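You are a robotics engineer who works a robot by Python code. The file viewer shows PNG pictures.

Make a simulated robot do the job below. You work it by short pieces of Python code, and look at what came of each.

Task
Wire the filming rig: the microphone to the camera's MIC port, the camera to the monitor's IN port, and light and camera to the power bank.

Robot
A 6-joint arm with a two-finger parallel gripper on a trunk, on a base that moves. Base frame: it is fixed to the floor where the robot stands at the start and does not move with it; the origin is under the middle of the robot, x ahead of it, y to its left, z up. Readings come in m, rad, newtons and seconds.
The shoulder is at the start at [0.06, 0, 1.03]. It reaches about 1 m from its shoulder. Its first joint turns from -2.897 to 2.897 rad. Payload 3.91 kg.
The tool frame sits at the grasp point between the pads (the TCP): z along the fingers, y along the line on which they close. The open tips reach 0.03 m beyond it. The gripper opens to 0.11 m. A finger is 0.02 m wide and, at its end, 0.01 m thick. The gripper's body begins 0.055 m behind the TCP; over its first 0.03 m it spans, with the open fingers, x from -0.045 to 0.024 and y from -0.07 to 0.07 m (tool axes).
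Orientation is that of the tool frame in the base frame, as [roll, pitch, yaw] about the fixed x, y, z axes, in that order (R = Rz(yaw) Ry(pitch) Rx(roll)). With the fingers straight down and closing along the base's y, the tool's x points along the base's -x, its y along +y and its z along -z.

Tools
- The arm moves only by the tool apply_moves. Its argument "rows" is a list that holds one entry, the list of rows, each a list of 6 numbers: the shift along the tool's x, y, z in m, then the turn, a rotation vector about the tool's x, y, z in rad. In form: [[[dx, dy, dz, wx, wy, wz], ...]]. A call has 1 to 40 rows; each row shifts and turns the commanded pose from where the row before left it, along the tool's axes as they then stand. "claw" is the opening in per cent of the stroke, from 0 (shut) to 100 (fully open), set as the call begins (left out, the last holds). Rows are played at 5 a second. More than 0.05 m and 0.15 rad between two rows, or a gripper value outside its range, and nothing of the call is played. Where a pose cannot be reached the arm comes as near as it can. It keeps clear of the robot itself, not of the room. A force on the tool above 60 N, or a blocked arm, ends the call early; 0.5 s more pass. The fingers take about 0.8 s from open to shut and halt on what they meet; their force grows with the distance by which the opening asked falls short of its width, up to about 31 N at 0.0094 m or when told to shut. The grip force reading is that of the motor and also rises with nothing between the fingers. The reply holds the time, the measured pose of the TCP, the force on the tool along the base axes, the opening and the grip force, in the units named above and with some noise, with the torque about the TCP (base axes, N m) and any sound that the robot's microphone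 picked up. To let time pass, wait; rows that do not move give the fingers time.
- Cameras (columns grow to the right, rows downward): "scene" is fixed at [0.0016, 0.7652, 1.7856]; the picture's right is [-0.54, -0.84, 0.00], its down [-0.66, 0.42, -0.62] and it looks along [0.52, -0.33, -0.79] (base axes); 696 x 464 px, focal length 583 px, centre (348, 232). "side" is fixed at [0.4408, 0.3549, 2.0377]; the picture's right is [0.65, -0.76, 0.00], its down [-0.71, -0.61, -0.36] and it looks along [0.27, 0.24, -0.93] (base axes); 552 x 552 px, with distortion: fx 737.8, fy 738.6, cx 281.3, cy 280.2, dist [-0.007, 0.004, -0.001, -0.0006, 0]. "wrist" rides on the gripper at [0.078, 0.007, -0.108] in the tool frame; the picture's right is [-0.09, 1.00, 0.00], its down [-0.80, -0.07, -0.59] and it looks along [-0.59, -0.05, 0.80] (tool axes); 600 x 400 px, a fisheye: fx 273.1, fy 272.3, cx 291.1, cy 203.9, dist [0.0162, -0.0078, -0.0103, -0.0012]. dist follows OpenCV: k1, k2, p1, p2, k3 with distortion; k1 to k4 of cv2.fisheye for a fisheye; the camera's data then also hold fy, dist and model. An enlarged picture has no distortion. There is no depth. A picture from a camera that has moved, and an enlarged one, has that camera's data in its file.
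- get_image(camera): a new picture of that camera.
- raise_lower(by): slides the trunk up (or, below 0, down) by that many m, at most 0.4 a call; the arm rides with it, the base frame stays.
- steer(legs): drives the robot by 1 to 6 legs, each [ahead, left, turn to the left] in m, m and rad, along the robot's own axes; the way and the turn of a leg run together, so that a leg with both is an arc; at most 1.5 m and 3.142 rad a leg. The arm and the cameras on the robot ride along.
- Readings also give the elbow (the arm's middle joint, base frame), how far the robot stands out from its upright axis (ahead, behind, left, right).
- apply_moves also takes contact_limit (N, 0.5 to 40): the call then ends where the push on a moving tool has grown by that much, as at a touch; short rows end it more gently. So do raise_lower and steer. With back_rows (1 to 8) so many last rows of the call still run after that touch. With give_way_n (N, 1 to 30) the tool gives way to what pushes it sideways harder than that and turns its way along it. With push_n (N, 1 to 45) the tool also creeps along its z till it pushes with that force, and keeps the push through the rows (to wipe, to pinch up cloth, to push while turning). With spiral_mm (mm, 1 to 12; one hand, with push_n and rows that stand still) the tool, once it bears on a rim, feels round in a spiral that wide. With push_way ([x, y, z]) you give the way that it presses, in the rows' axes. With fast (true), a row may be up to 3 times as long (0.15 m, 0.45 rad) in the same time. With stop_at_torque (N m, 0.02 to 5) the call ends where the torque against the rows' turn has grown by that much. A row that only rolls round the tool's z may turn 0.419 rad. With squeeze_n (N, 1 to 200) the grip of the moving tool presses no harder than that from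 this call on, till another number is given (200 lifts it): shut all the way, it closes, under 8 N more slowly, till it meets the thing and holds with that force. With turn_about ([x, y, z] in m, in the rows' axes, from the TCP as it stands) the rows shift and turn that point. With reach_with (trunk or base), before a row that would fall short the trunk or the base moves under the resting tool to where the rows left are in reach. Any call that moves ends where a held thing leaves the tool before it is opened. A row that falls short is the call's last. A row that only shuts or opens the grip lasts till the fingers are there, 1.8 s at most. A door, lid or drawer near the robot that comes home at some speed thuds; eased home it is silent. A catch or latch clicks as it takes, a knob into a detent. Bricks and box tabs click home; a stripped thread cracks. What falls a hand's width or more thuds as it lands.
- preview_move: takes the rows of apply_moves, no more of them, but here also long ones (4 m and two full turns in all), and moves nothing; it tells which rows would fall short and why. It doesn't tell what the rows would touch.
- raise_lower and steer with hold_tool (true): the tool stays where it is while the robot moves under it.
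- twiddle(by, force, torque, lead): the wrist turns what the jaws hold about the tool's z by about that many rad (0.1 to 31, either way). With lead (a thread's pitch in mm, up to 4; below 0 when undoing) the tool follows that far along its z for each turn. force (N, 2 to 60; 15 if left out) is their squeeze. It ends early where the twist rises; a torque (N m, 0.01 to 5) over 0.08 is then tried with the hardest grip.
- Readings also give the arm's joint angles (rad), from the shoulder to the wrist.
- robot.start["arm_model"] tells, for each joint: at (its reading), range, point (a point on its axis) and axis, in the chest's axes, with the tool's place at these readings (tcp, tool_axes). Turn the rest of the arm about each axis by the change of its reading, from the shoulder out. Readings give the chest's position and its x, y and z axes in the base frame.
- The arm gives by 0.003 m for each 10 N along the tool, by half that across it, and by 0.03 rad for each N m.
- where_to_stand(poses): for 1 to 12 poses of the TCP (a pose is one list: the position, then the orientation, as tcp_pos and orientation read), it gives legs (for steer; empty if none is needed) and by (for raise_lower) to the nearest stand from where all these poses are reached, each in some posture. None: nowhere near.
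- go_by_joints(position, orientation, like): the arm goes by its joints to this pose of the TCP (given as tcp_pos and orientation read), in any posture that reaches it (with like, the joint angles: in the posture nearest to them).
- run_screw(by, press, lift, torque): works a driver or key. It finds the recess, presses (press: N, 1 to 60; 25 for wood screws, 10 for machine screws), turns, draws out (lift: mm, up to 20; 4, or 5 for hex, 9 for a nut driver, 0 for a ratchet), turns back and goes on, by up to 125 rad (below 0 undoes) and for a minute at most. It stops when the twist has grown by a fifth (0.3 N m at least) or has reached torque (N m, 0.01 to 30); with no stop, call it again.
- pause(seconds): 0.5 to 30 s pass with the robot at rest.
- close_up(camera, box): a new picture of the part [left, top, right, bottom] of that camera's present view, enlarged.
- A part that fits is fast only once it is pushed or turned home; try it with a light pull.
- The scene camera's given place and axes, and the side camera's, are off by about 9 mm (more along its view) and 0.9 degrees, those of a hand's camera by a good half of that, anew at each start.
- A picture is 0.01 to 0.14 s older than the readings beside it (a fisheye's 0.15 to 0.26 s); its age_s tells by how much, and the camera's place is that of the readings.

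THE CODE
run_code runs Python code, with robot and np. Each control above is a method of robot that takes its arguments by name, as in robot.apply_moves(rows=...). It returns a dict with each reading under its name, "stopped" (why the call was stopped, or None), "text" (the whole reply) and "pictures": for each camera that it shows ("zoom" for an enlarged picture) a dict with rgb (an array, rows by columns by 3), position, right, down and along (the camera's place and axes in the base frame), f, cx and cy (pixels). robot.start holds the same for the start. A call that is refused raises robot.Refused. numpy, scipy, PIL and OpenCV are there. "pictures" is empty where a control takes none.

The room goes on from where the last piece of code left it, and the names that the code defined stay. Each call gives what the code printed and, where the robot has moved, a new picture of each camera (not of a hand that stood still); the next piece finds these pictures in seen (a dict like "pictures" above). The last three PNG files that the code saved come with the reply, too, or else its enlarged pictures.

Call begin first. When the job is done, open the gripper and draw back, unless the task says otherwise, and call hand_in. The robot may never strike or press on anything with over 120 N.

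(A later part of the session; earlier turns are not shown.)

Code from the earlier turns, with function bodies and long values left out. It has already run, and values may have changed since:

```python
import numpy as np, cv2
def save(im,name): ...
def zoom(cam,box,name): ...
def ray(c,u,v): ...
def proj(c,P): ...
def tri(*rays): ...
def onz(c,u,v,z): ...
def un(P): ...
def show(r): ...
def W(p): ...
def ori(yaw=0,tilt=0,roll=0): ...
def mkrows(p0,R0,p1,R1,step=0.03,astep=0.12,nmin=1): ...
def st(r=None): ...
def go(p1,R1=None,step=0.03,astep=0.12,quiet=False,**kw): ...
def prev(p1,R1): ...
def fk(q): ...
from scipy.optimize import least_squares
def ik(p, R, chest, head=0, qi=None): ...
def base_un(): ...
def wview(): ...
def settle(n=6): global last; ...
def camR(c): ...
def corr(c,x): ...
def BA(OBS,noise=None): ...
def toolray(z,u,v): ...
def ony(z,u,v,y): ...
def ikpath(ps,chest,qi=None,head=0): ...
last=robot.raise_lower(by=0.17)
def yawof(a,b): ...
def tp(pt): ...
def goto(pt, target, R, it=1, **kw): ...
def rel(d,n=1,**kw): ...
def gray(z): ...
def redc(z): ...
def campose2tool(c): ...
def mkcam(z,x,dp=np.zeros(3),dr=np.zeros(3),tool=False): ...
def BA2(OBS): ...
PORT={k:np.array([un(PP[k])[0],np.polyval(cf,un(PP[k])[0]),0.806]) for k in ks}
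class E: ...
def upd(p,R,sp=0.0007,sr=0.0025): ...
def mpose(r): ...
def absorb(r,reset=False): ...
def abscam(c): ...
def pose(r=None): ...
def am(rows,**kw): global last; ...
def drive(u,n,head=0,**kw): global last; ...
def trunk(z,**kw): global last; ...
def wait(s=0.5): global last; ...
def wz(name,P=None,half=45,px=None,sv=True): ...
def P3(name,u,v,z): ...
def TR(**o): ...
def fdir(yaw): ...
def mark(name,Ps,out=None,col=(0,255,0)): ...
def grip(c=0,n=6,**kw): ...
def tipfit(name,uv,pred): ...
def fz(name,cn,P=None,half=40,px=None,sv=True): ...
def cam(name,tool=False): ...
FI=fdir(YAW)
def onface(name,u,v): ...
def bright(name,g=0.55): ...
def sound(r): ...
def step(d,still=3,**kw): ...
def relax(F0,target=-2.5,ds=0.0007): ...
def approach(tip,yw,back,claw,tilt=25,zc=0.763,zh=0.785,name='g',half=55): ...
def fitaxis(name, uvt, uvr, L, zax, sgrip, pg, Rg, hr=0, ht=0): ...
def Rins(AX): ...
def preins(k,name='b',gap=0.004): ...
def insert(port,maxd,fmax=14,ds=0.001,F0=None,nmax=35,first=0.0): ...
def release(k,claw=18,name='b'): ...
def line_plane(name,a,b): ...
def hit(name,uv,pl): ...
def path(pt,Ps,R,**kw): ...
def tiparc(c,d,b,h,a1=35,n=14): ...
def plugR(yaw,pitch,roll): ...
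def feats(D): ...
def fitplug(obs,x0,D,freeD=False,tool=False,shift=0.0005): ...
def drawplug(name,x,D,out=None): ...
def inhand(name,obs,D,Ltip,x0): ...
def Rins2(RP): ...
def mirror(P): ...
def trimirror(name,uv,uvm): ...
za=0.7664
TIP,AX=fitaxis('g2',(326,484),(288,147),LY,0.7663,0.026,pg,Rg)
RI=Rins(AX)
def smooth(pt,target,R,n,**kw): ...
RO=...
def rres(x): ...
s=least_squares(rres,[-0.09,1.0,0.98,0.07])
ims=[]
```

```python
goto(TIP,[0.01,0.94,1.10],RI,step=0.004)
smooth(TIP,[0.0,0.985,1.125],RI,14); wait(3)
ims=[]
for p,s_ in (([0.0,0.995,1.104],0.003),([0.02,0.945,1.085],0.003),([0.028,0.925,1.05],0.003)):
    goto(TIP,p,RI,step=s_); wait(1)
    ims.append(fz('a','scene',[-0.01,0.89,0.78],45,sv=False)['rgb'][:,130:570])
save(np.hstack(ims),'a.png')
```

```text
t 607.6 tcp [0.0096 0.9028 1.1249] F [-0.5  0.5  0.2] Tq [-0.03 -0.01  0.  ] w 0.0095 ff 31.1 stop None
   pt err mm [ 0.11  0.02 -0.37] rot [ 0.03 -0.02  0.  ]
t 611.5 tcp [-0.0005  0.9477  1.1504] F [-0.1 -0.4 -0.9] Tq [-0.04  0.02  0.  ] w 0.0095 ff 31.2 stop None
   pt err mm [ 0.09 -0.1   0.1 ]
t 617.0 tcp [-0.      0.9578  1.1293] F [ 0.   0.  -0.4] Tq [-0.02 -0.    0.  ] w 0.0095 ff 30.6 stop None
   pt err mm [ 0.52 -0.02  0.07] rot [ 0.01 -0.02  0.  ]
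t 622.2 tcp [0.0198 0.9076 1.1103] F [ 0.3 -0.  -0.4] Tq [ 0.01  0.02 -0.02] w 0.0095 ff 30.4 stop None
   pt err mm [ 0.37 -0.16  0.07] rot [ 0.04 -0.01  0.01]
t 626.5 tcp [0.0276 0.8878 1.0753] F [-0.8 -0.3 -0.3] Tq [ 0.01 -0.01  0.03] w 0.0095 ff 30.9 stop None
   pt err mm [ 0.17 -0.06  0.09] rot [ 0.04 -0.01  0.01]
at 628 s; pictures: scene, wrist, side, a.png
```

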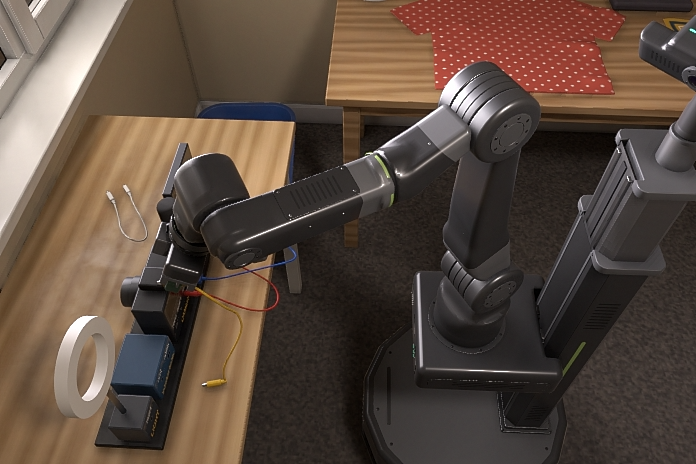

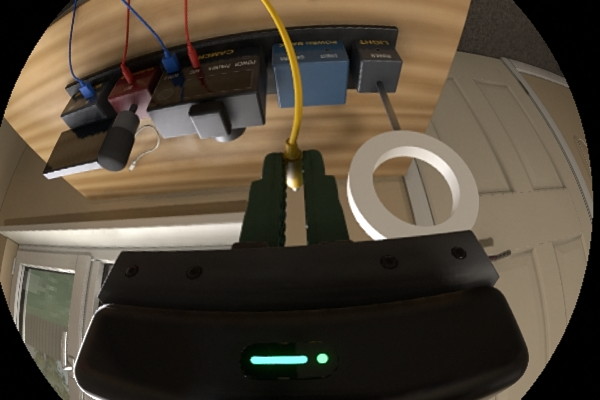

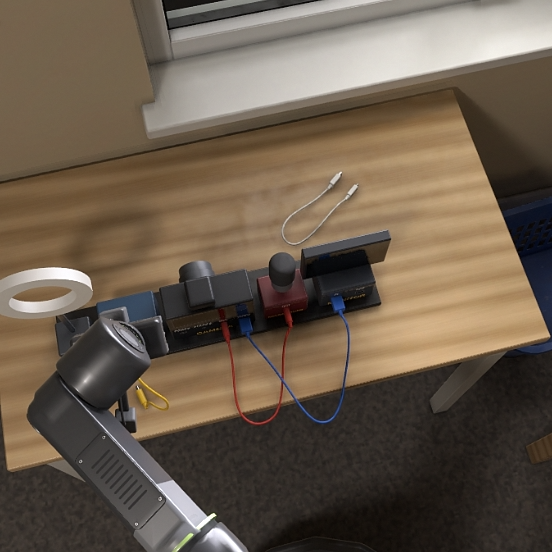

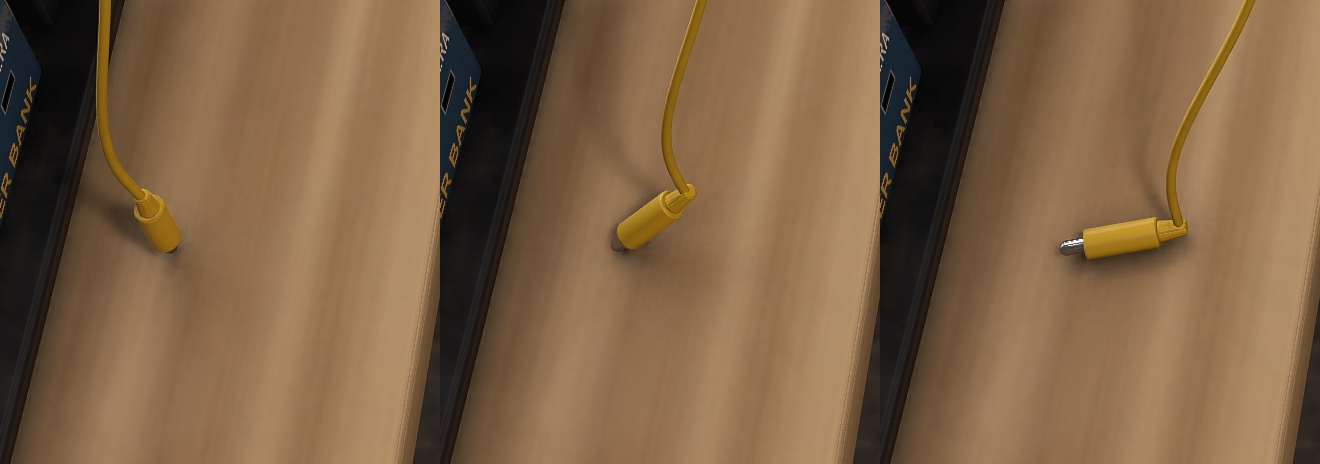

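```python
ims=[]
for p in ([0.04,0.94,1.0],[0.04,0.95,0.93],[0.02,0.95,0.87]):
    goto(TIP,p,RI,step=0.004); wait(0.5)
    ims.append(fz('a','scene',[-0.02,0.87,0.79],70,sv=False)['rgb'][:,130:570])
save(np.hstack(ims),'a.png')
```

```text
t 631.0 tcp [0.0396 0.9032 1.0251] F [ 0.8  0.3 -0.4] Tq [0.01 0.02 0.01] w 0.0095 ff 31.5 stop None
   pt err mm [ 0.17  0.36 -0.11] rot [ 0.04 -0.01  0.01]
t 635.6 tcp [0.0399 0.9133 0.9555] F [ 0.2  0.  -0.5] Tq [ 0.02 -0.01  0.02] w 0.0095 ff 31.3 stop None
   pt err mm [0.44 0.52 0.25] rot [ 0.04 -0.01  0.01]
t 639.7 tcp [0.02   0.9131 0.8952] F [-0.2 -0.8 -0.1] Tq [-0.03 -0.01  0.01] w 0.0095 ff 31.1 stop None
   pt err mm [ 0.51  0.26 -0.02] rot [ 0.04 -0.02  0.01]
at 640 s; pictures: scene, wrist, side, a.png
```

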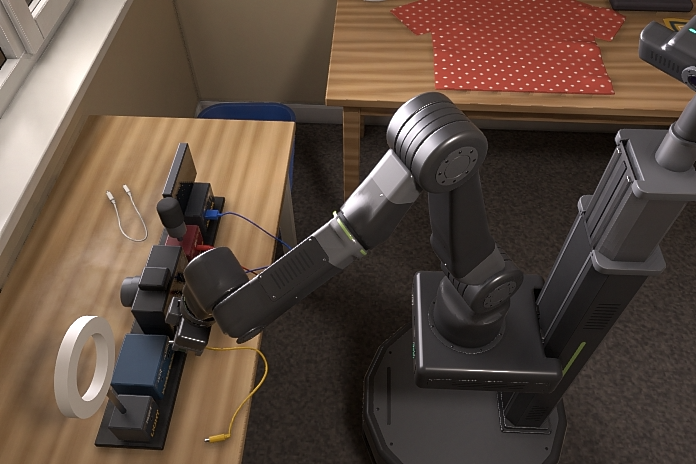

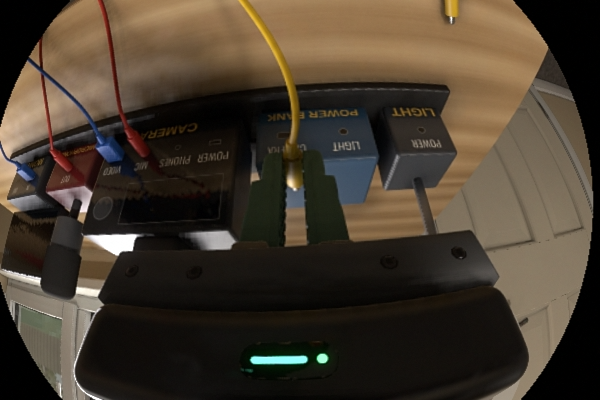

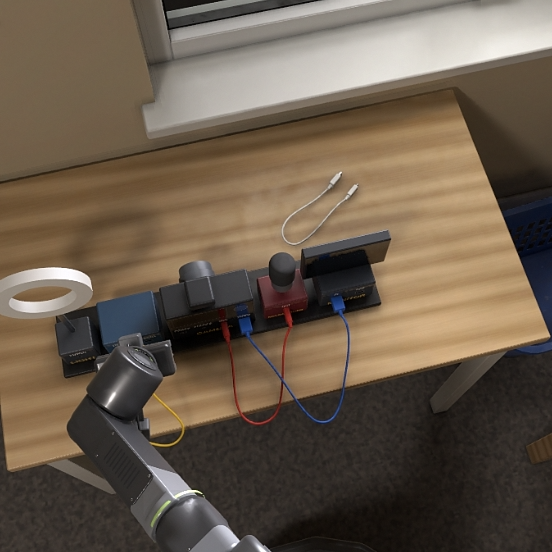

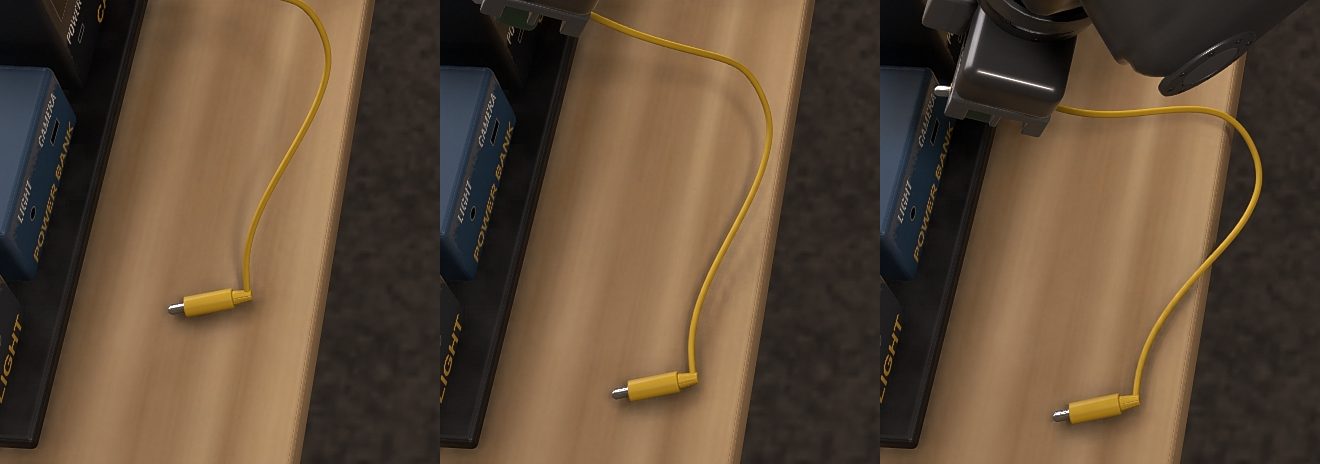

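```python
ims=[]
for p in ([0.02,0.958,0.815],[0.0,0.96,0.808]):
    goto(TIP,p,RI,step=0.003); wait(0.5)
    ims.append(fz('a','scene',[-0.05,0.87,0.79],70,sv=False)['rgb'][:,130:570])
goto(TIP,PORT['BL']-FI*0.005,RI,step=0.002); wait(0.5)
ims.append(fz('a','scene',[-0.05,0.87,0.79],70,sv=False)['rgb'][:,130:570])
save(np.hstack(ims),'a.png')
wz('b',PORT['BL'],34); mark('b',[PORT['BL'],tp(TIP)]); bright('b')
```

```text
t 644.5 tcp [0.0196 0.9213 0.8408] F [0.1 0.1 0. ] Tq [ 0.01 -0.01  0.01] w 0.0095 ff 30.7 stop None
   pt err mm [0.18 0.48 0.49] rot [ 0.04 -0.02  0.01]
t 647.1 tcp [-0.0006  0.923   0.8336] F [0.5 0.3 0. ] Tq [-0.   -0.01  0.01] w 0.0095 ff 31.1 stop None
   pt err mm [-0.04  0.19  0.29] rot [ 0.04 -0.02  0.01]
t 650.1 tcp [-0.0204  0.9261  0.8313] F [-0.1  0.   0.7] Tq [-0.02 -0.03  0.02] w 0.0095 ff 31.2 stop None
   pt err mm [ 0.36 -0.07  0.04] rot [ 0.03 -0.01  0.02]
at 651 s; pictures: scene, wrist, side, a.png, b.png
```

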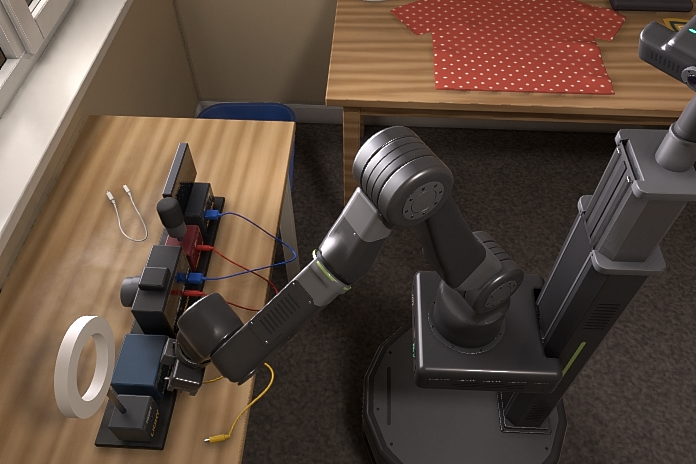

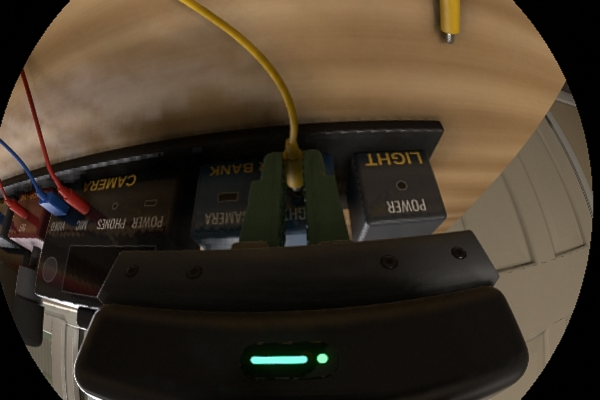

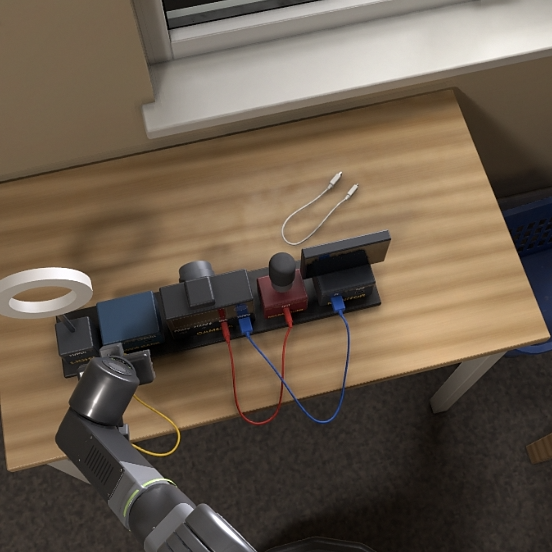

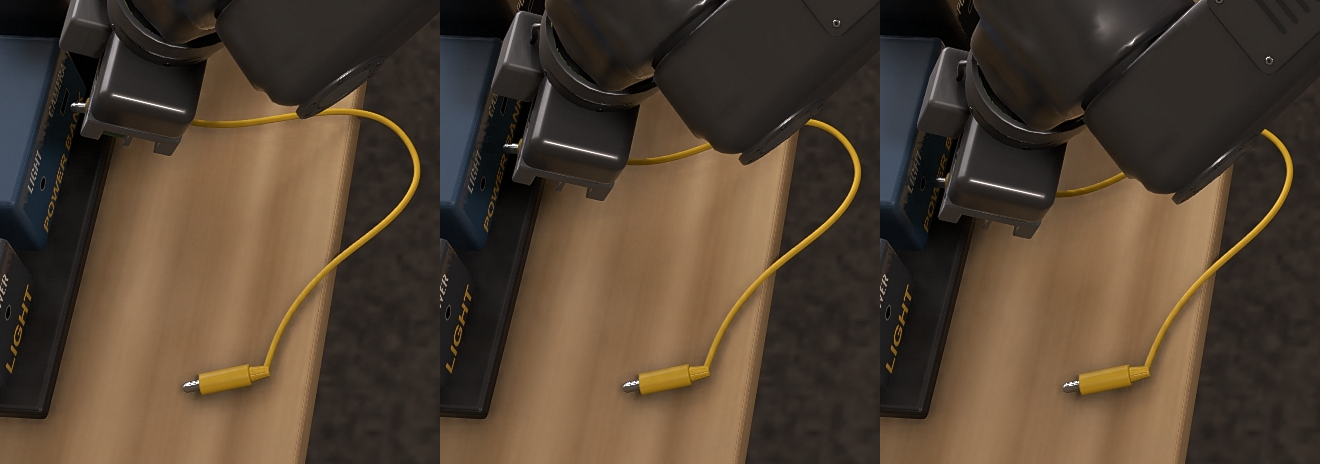

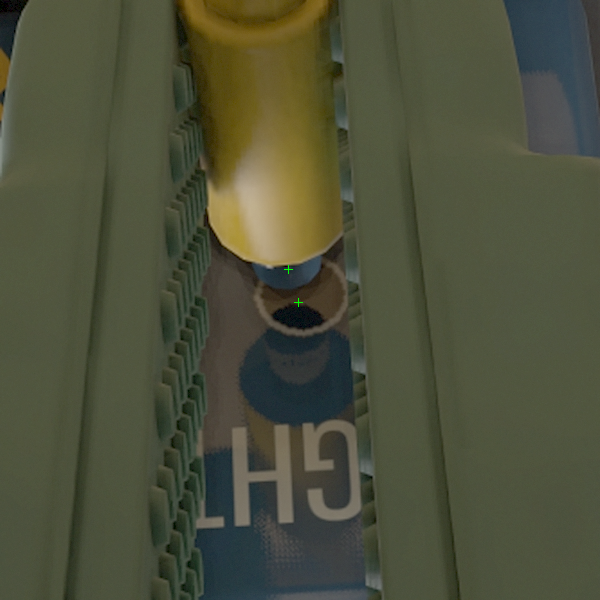

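```python
pt=onface('b',301,295); step(np.array([-0.0005,0.001,0]))
F0=insert(pt,0.014,fmax=17,first=0.001)
wz('b',pt,45); bright('b')
```

```text
0 depth -1.1 lat 0.1 1.2 Fax -0.2 Fu 0.1 Fz -0.8 w 0.0095 [] 
1 depth -0.4 lat 0.5 1.3 Fax -0.4 Fu 1.1 Fz -0.9 w 0.0095 [] 
2 depth 0.2 lat 0.6 1.6 Fax 1.1 Fu -0.5 Fz -1.5 w 0.0095 [] 
3 depth 1.0 lat 0.7 1.9 Fax 1.6 Fu 2.0 Fz -1.6 w 0.0095 [] 
4 depth 2.2 lat 0.9 0.7 Fax 2.5 Fu -0.5 Fz -1.2 w 0.0095 [] 
5 depth 2.5 lat 0.8 0.6 Fax 5.0 Fu -1.3 Fz -0.8 w 0.0095 [] 
6 depth 4.1 lat 0.8 2.3 Fax 5.8 Fu -1.6 Fz -1.0 w 0.0095 [] 
7 depth 4.2 lat 0.7 2.4 Fax 4.9 Fu -0.6 Fz 0.1 w 0.0095 [] 
8 depth 4.6 lat 0.8 2.4 Fax 7.4 Fu -1.4 Fz 0.0 w 0.0095 [] 
9 depth 3.5 lat -0.1 1.2 Fax 7.1 Fu 0.4 Fz -0.8 w 0.0095 [] 
10 depth 4.0 lat 0.0 1.2 Fax 8.6 Fu -0.2 Fz -0.8 w 0.0095 [] 
11 depth 5.6 lat 0.1 2.1 Fax 9.3 Fu -0.7 Fz -0.8 w 0.0095 [] 
12 depth 7.5 lat 1.3 1.0 Fax 7.6 Fu -0.8 Fz -1.2 w 0.0095 [] 
13 depth 8.9 lat 1.0 0.9 Fax 7.5 Fu -0.8 Fz 0.7 w 0.0095 ['heard: snap'] 
14 depth 10.2 lat 0.3 2.3 Fax 6.6 Fu -0.7 Fz -1.2 w 0.0095 [] 
15 depth 10.1 lat 0.3 2.3 Fax 9.2 Fu 0.6 Fz 0.3 w 0.0095 [] 
16 depth 10.2 lat 0.3 2.3 Fax 12.1 Fu 1.3 Fz 0.3 w 0.0095 [] 
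17 depth 10.2 lat 0.3 2.2 Fax 14.8 Fu -1.2 Fz 0.1 w 0.0095 [] 
18 depth 10.3 lat 0.4 2.2 Fax 17.4 Fu -0.7 Fz -1.8 w 0.0095 []
at 674 s; pictures: scene, wrist, side, b.png
```

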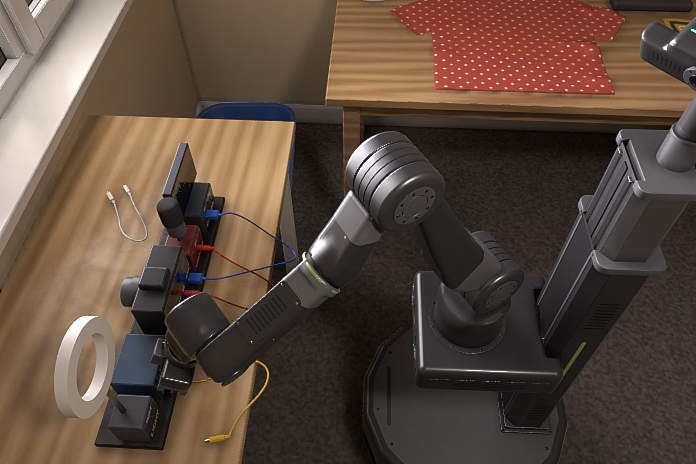

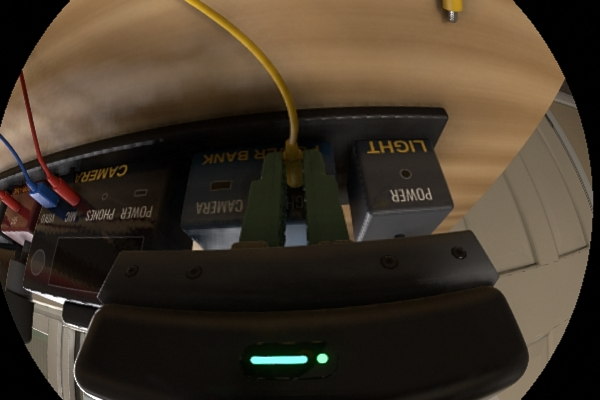

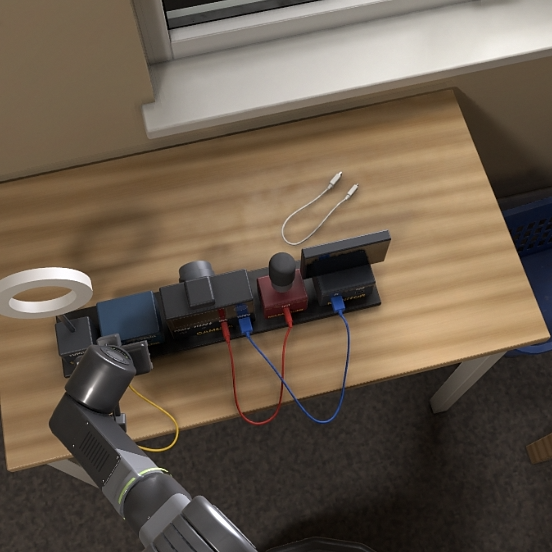

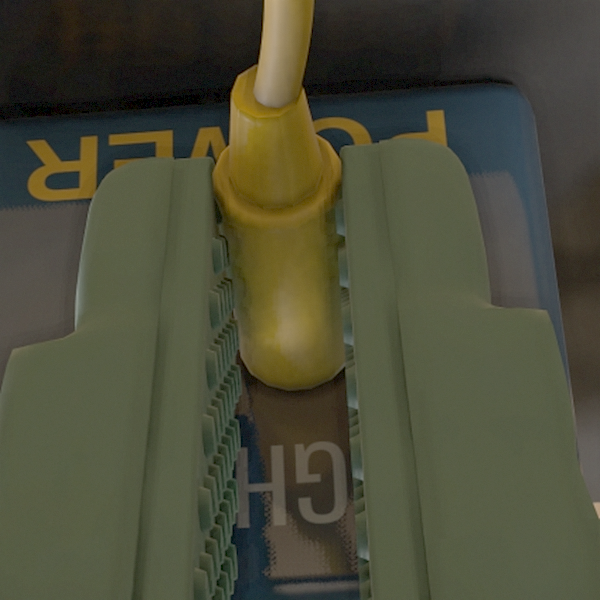

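```python
release('BL',claw=18)
cy=P3('scene',215,439,0.766); print(cy)
go(cy+[0,0.025,0.12],ori(15,5),claw=22)
go(cy+fdir(15)*0.025+[0,0,0.095],ori(15,0)); wait(); wz('y2',cy,50); print(last['joint angles'])
```

```text
Fax 12.4 [ -0.  -12.4  -2.1] []
Fax 8.2 [-0.7 -8.2 -1.2] []
Fax 5.8 [-0.4 -5.8 -3.4] []
Fax 2.7 [-0.  -2.7 -1.3] []
   (filter reset, off by [-0.3  4.3  0.1] [ 0.52 -0.01 -0.04] )
Fax 0.1 [ 1.7 -0.1 -0.8] []
Fax -2.8 [ 0.3  2.8 -0.4] []
t 683.7 tcp [-0.0204  0.9414  0.8328] F [ 0.3 -0.2  0.7] Tq [-0.01 -0.01  0.  ] w 0.0204 ff 0.0 stop None
t 685.2 tcp [-0.0202  0.9261  0.8622] F [-0.3 -0.2 -0.3] Tq [ 0.01 -0.    0.04] w 0.0204 ff 0.0 stop None
t 686.1 tcp [-0.0211  0.9004  0.8922] F [0.5 0.5 0.2] Tq [ 0.03 -0.    0.02] w 0.0204 ff 0.0 stop None
[-0.1087  0.8644  0.766 ]
t 687.9 tcp [-0.1088  0.8889  0.8866] F [-0.3 -0.3  0. ] Tq [0.01 0.02 0.02] w 0.0244 ff 0.0 stop None
   err [-0.1124 -0.5398  0.6072] [-0.06  0.    0.05]
t 688.6 tcp [-0.1155  0.8883  0.8612] F [ 0.  -0.2 -0.3] Tq [-0.01  0.01  0.02] w 0.0244 ff 0.1 stop None
   err [-0.3434 -0.2238  0.2471] [0.02 0.04 0.03]
[-0.672, 0.74, 0.0, 1.103, 0.003, 1.293, 0.405]
at 689 s; pictures: scene, wrist, side, b.png, c.png, y2.png
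```

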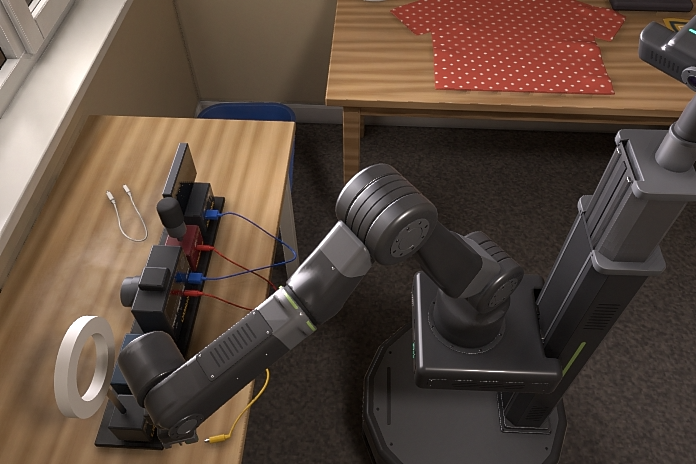

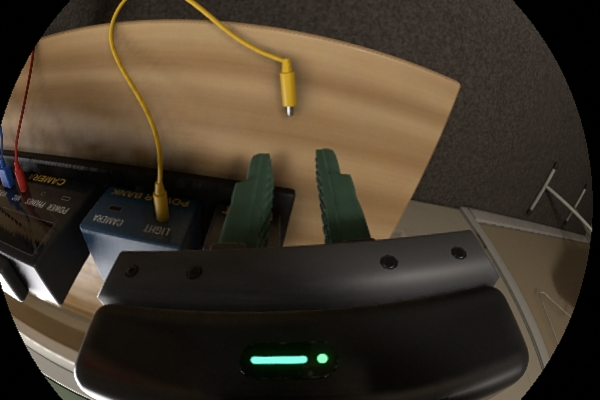

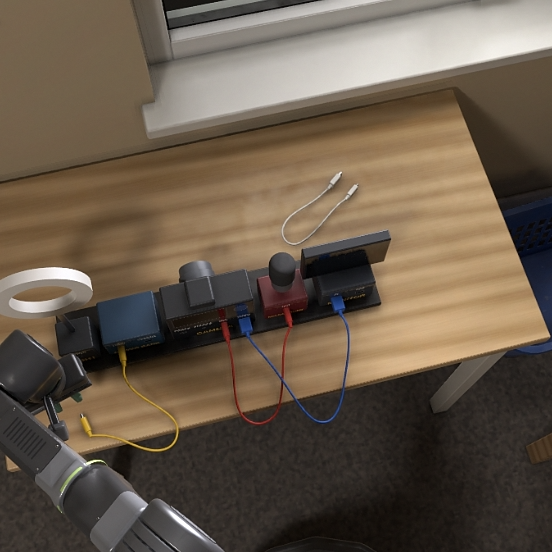

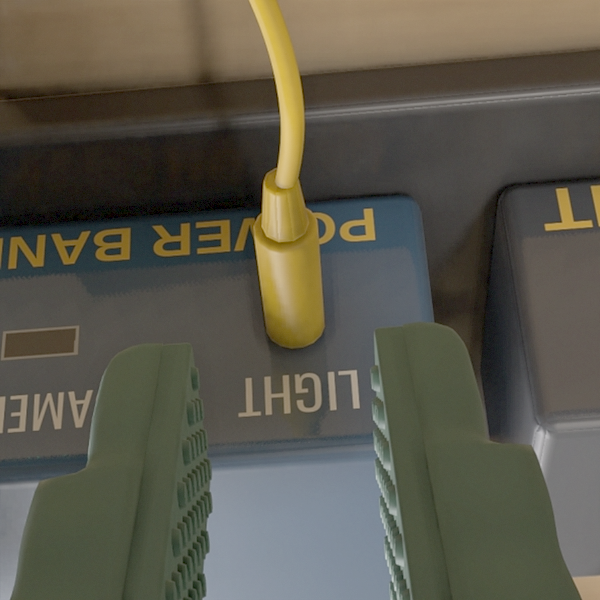

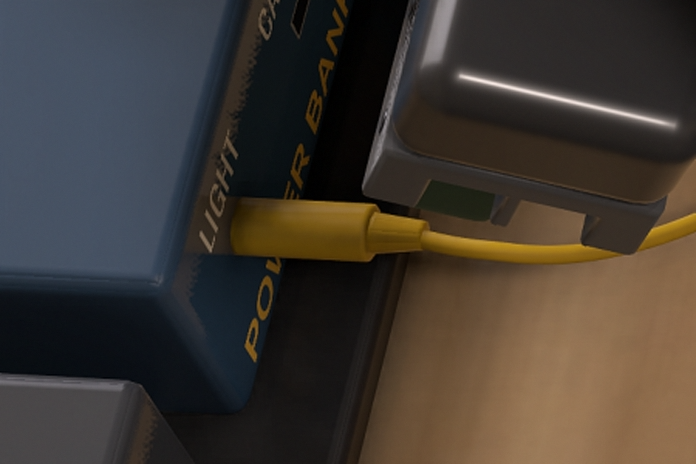

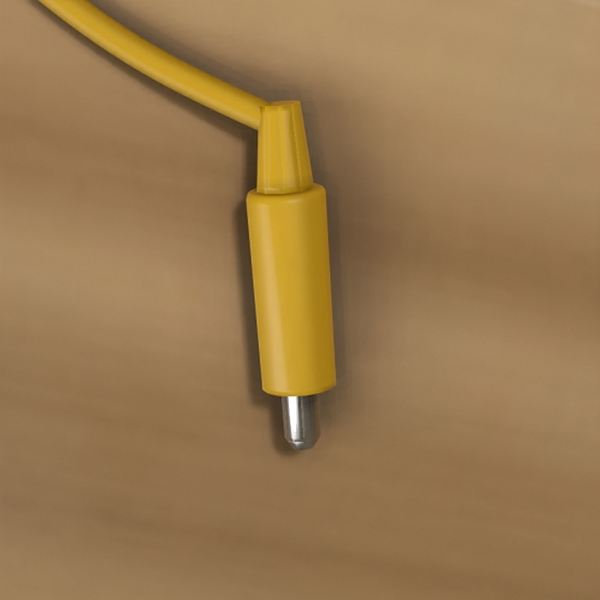

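```python
tip=P3('y2',302,448,za); rear=P3('y2',280,102,za); yw=yawof(tip,rear); print(tip,rear,yw,np.linalg.norm(tip-rear))
approach(tip,yw,0.0317,22,zc=0.7633,zh=0.785)
grip(0); wait(); pg,Rg=pose()
rel([0.0,0.01,0.03],6); wait(); wz('g2',px=(293,165),half=40); bright('g2',0.8)
```

```text
[-0.112   0.8815  0.7664] [-0.1013  0.8373  0.7664] 13.66884587105692 0.04545968730356567
t 690.8 tcp [-0.1037  0.8475  0.8137] F [-0.4 -0.6 -0.2] Tq [-0.02 -0.01  0.01] w 0.0244 ff 0.2 stop None
   pt err mm [0.1  0.01 0.45] rot [-0.01 -0.01 -0.05]
t 692.1 tcp [-0.1034  0.8478  0.7964] F [-0.   0.7  0.5] Tq [-0.    0.02 -0.03] w 0.0244 ff 0.2 stop None
   pt err mm [ 0.37  0.23 -0.15] rot [-0.01 -0.01 -0.05]
t 692.9 tcp [-0.1035  0.848   0.7916] F [ 0.  -0.6  1. ] Tq [-0.01  0.07  0.02] w 0.0244 ff 0.1 stop None
   pt err mm [0.24 0.47 0.04] rot [-0.01 -0.01 -0.04]
t 695.1 tcp [-0.1034  0.8483  0.7917] F [-0.2 -0.8  3.5] Tq [-0.02  0.01  0.01] w 0.0097 ff 31.2 stop None
t 697.1 tcp [-0.1031  0.8581  0.8217] F [-0.5  1.1  0.2] Tq [-0.03  0.    0.05] w 0.0097 ff 30.4 stop None
at 698 s; pictures: scene, wrist, side, g.png, g2.png
```

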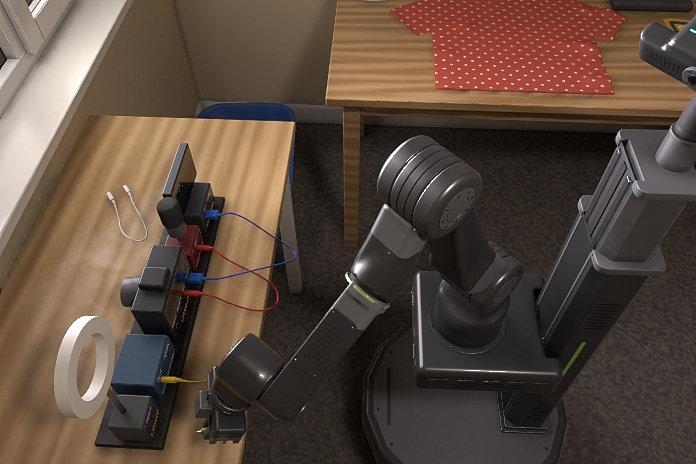

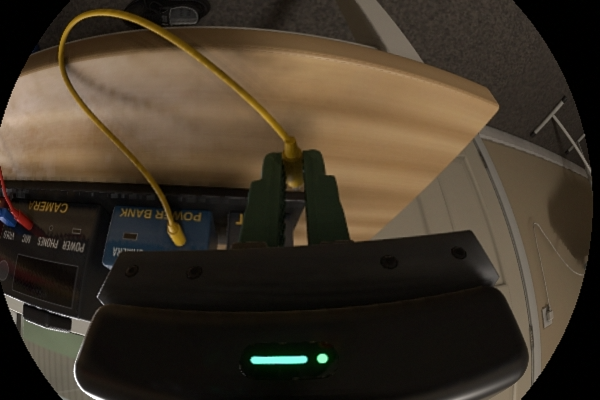

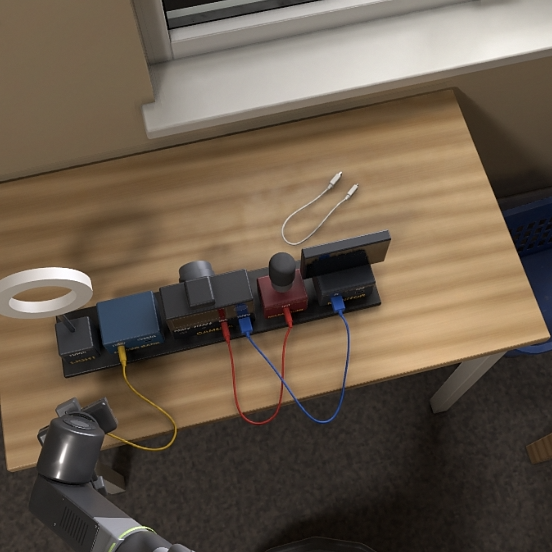

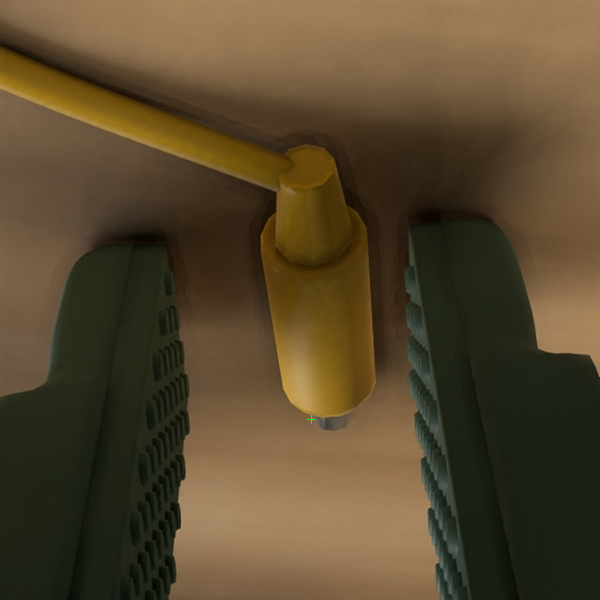

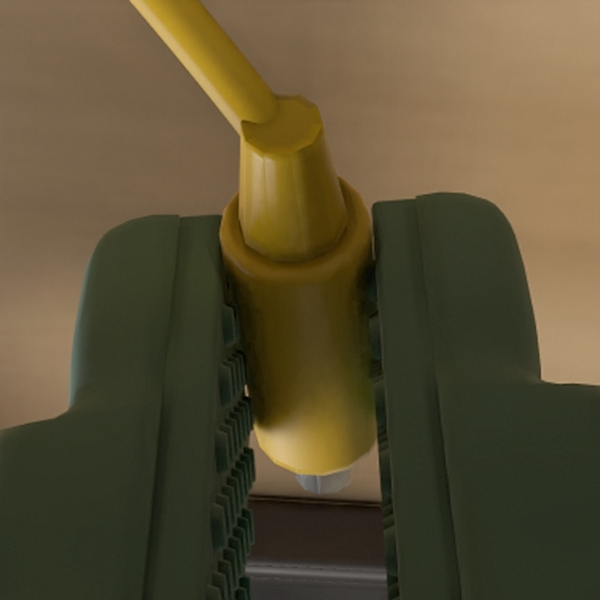

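```python
TIP,AX=fitaxis('g2',(324,481),(282,125),0.0452,0.7663,0.026,pg,Rg); print(tip); RI=Rins(AX)
preins('LPW',gap=0.005)
```

```text
tip [-0.0221 -0.0002  0.0375] rear [ 0.0194 -0.0003  0.0195] axis [-0.9173  0.0024  0.3982] pitch at grasp 1.5 world tip [-0.1116  0.8832  0.767 ]
[-0.112   0.8815  0.7664]
t 699.1 tcp [-0.0921  0.9093  0.8315] F [-0.5  0.3 -0.6] Tq [0. 0. 0.] w 0.0097 ff 31.2 stop None
   pt err mm [ 0.16  0.12 -0.17] rot [ 0.01 -0.01  0.01]
t 700.3 tcp [-0.092   0.9292  0.8315] F [0.6 0.  0.4] Tq [-0.02 -0.01 -0.02] w 0.0097 ff 31.4 stop None
   pt err mm [ 0.05  0.05 -0.16] rot [ 0.   -0.02  0.01]
at 701 s; pictures: scene, wrist, side, b.png
```

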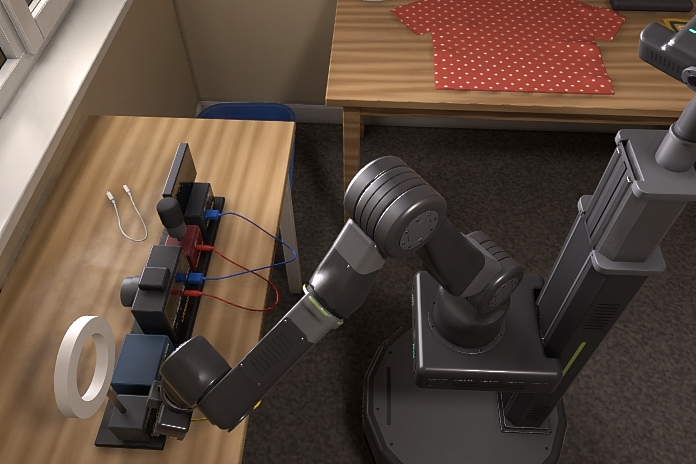

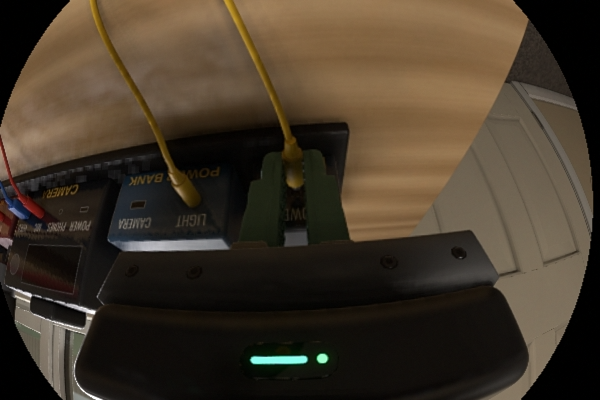

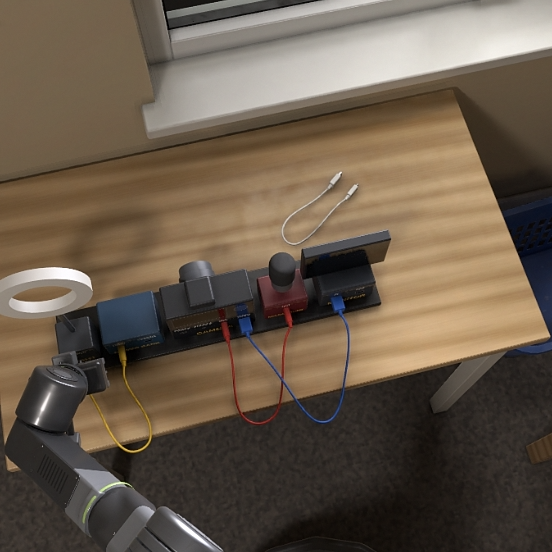

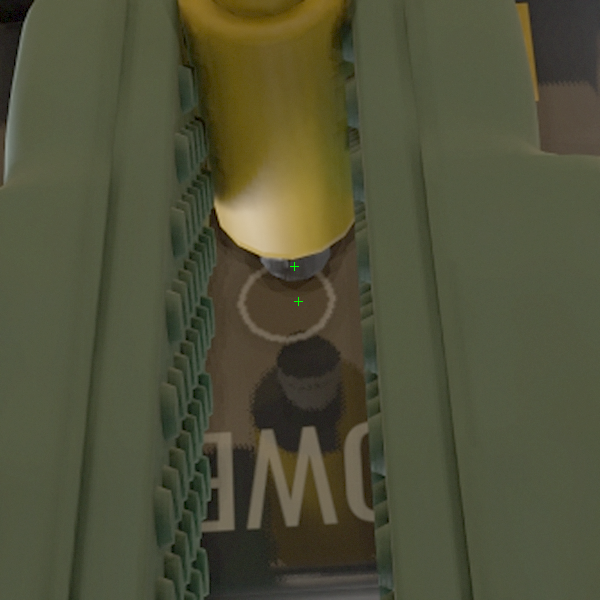

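```python
pt=onface('b',286.5,301); d=pt-onface('b',301.5,308); print(d*1000)
step(d+FI*0.003); wait(0.5)
wz('b',pt,34); mark('b',[pt,tp(TIP)]); bright('b')
```

```text
[ 1.1724 -0.0164 -0.761 ]
at 702 s; pictures: scene, wrist, side, b.png
```

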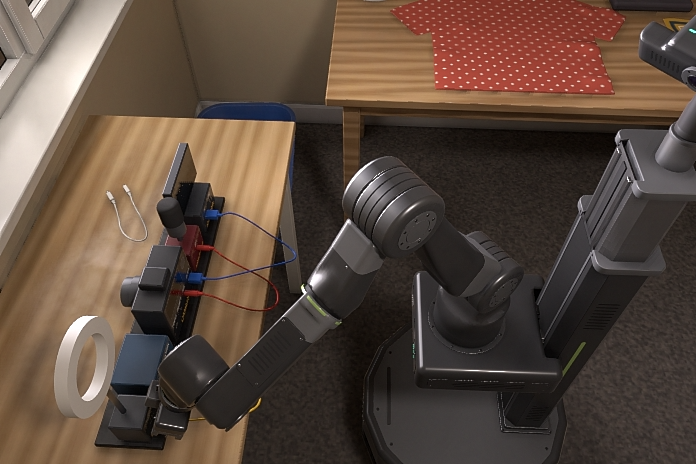

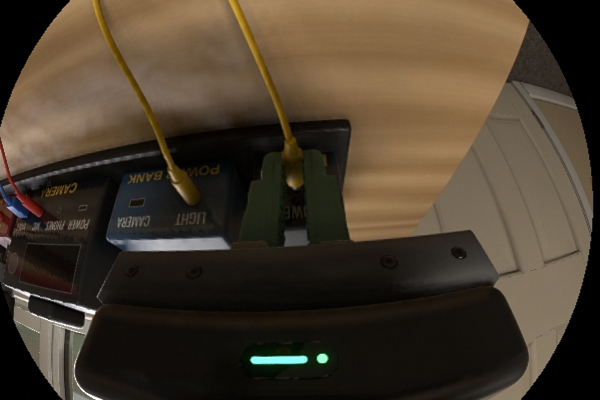

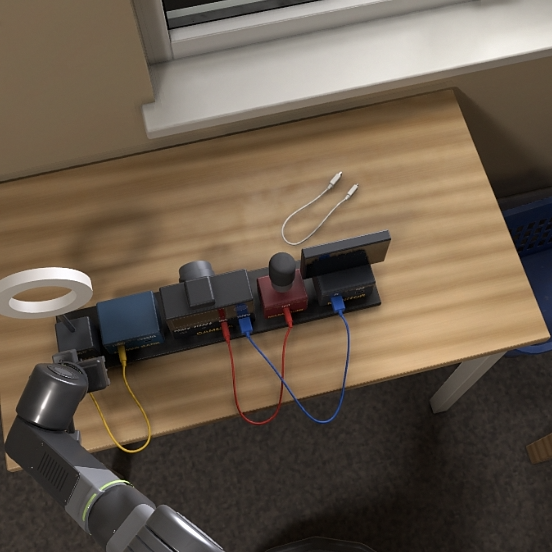

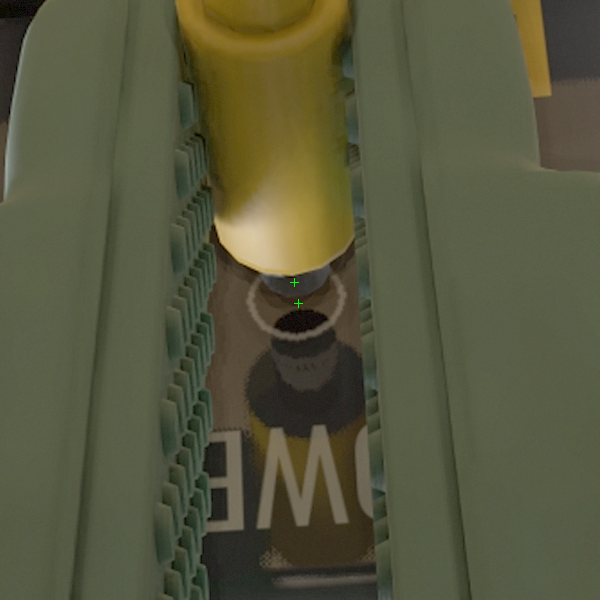

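```python
step(np.array([0.0001,0,-0.0003]))
F0=insert(pt,0.014,fmax=17,first=0.001)
wz('b',pt,45); bright('b')
```

```text
0 depth 1.0 lat -0.7 -0.7 Fax -0.2 Fu -0.3 Fz 0.4 w 0.0097 [] 
1 depth 2.8 lat 0.6 -0.9 Fax -0.9 Fu 0.6 Fz -0.1 w 0.0097 [] 
2 depth 3.5 lat 0.7 -1.1 Fax -0.2 Fu 0.4 Fz 0.6 w 0.0097 [] 
3 depth 4.0 lat 0.6 -1.0 Fax 1.0 Fu 0.5 Fz 0.3 w 0.0097 [] 
4 depth 4.0 lat -1.2 -0.2 Fax 0.8 Fu -0.2 Fz 0.9 w 0.0097 [] 
5 depth 4.4 lat -0.2 -2.2 Fax 3.2 Fu 0.1 Fz -0.1 w 0.0097 [] 
6 depth 4.8 lat -0.2 -2.2 Fax 4.0 Fu 0.8 Fz 0.5 w 0.0097 [] 
7 depth 6.3 lat -0.5 -0.3 Fax 5.4 Fu 0.4 Fz 0.8 w 0.0097 [] 
8 depth 6.6 lat -0.5 -0.4 Fax 6.3 Fu -0.5 Fz 0.4 w 0.0097 [] 
9 depth 8.4 lat 0.9 -0.9 Fax 8.0 Fu 0.0 Fz 0.2 w 0.0097 [] 
10 depth 8.7 lat 1.0 -0.9 Fax 8.9 Fu 0.0 Fz 0.1 w 0.0097 [] 
11 depth 8.8 lat 0.9 -1.0 Fax 8.8 Fu -0.0 Fz 0.5 w 0.0097 [] 
12 depth 10.5 lat -0.3 -1.5 Fax 7.5 Fu -1.8 Fz 2.0 w 0.0097 [] 
13 depth 10.6 lat -0.1 -0.1 Fax 7.5 Fu 0.0 Fz 1.3 w 0.0097 ['heard: snap'] 
14 depth 12.6 lat 1.0 -0.7 Fax 9.0 Fu -0.3 Fz -0.2 w 0.0097 [] 
15 depth 12.6 lat 1.1 -0.7 Fax 11.1 Fu -0.2 Fz 0.7 w 0.0097 [] 
16 depth 12.6 lat 1.1 -0.8 Fax 13.4 Fu -0.7 Fz 0.4 w 0.0097 [] 
17 depth 12.6 lat 1.1 -0.8 Fax 13.7 Fu -0.6 Fz -0.6 w 0.0097 [] 
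   (filter reset, off by [ 0.8 -4.2  0.3] [-0.53 -0.04 -0.04] )
18 depth 12.6 lat 1.1 -0.8 Fax 15.2 Fu -0.6 Fz -0.1 w 0.0097 [] 
19 depth 12.6 lat 0.9 -0.9 Fax 20.2 Fu -2.9 Fz 0.1 w 0.0097 []
at 727 s; pictures: scene, wrist, side, b.png
```

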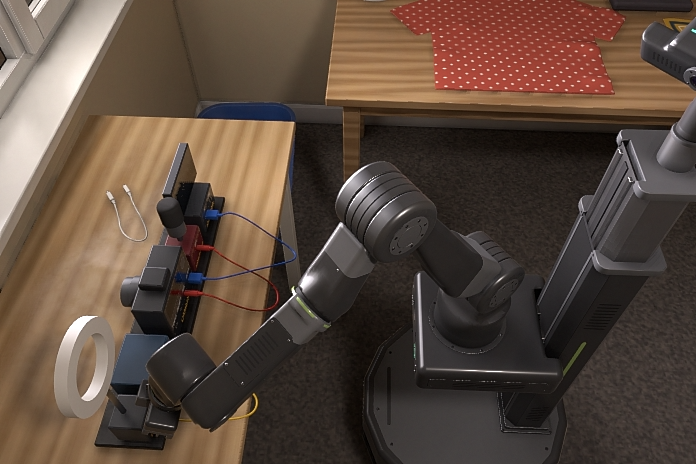

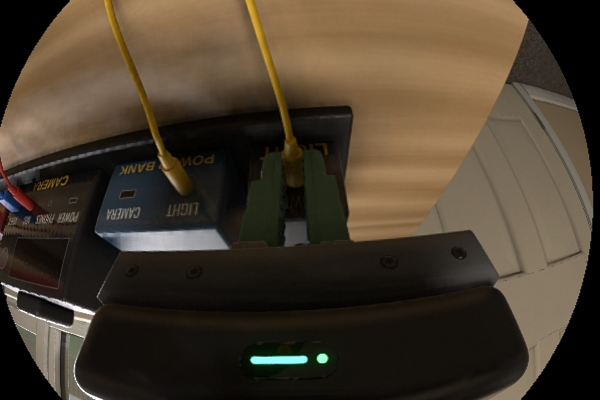

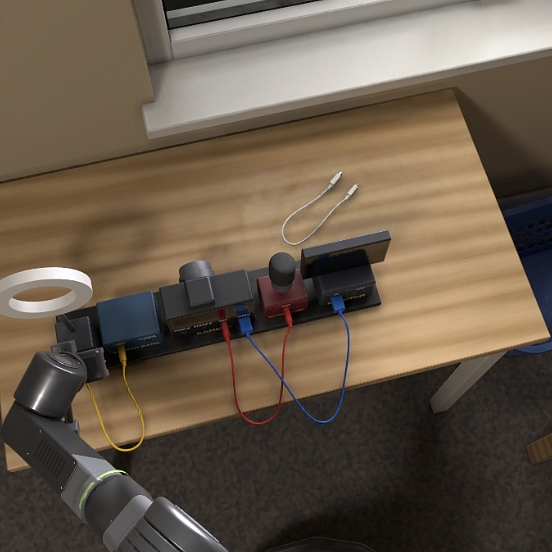

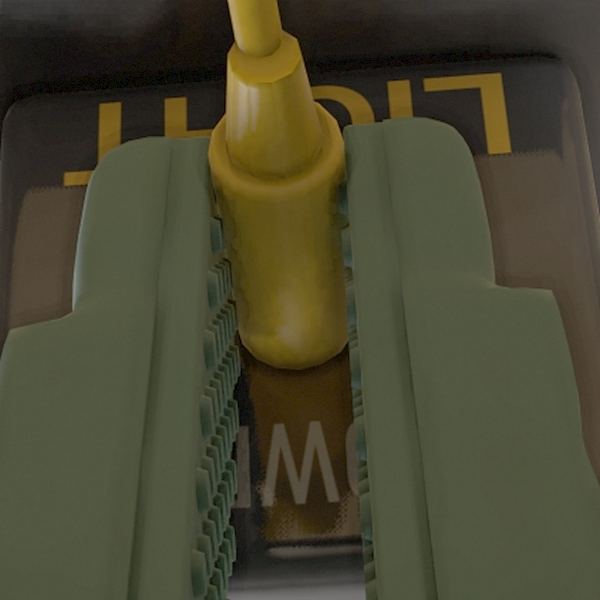

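```python
release('LPW',claw=18)
go([0.05,0.85,0.95],ori(0,15))
trunk(1.08)
drive(0.42,0.50)
go([0.46,1.17,1.10],ori(35,0),claw=0)
go([0.43,1.21,0.88],ori(35,0)); wait()
wz('u1',[0.452,1.195,0.77],45); print(last['joint angles'])
```

```text
Fax 12.9 [ -3.3 -12.9  -0.8] []
   (filter reset, off by [ 0.5  4.6 -0.1] [0.44 0.05 0.12] )
Fax 7.7 [-1.5 -7.7 -1.1] []
Fax 5.7 [-0.  -5.7 -0.1] []
Fax -0.4 [-0.8  0.4  0.6] []
Fax -0.7 [-1.6  0.7  0. ] []
Fax -3.2 [-0.5  3.2  0.7] []
t 736.3 tcp [-0.0897  0.9453  0.8309] F [-0.1  0.2 -0.4] Tq [ 0.01  0.02 -0.04] w 0.0194 ff 0.0 stop None
t 737.6 tcp [-0.0906  0.9306  0.8606] F [-0.3  0.1  0.1] Tq [0.01 0.02 0.02] w 0.0194 ff 0.1 stop None
t 738.6 tcp [-0.0912  0.9061  0.8905] F [-0.8  0.4  0.1] Tq [ 0.   -0.02 -0.01] w 0.0194 ff 0.0 stop None
t 741.2 tcp [0.0497 0.8496 0.9505] F [ 0.2  0.3 -0.4] Tq [ 0.02  0.   -0.04] w 0.0194 ff 0.1 stop None
   err [-0.276  -0.4229  0.5354] [ 0.01  0.02 -0.03]
chest 1.0772
t 744.5 tcp [0.0475 0.8488 1.1698] F [-0.1  0.4  0.3] Tq [-0.02 -0.03 -0.02] w 0.0194 ff 0.0 stop None
base (array([0.4132, 0.5024]), np.float64(0.0055006106011746825)) None
t 746.7 tcp [0.2657 1.0249 1.1702] F [-0.7 -0.2  0.2] Tq [-0.01  0.02  0.03] w 0.0194 ff 0.1 stop None
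t 749.4 tcp [0.4614 1.1713 1.1006] F [-0.2 -1.3 -1.1] Tq [0.03 0.01 0.01] w 0.0003 ff 23.7 stop None
   err [1.4381 1.3108 0.6324] [-0.06  0.08  0.06]
t 751.5 tcp [0.4285 1.209  0.8794] F [ 0.7 -0.3  0. ] Tq [-0.02 -0.01 -0.04] w 0.0003 ff 24.4 stop None
   err [-1.5248 -1.0378 -0.5965] [-0.06  0.05  0.04]
[-0.082, 1.098, 0.0, 1.028, 0.007, 1.016, -0.534]
at 752 s; pictures: scene, wrist, side, b.png, c.png, u1.png
```

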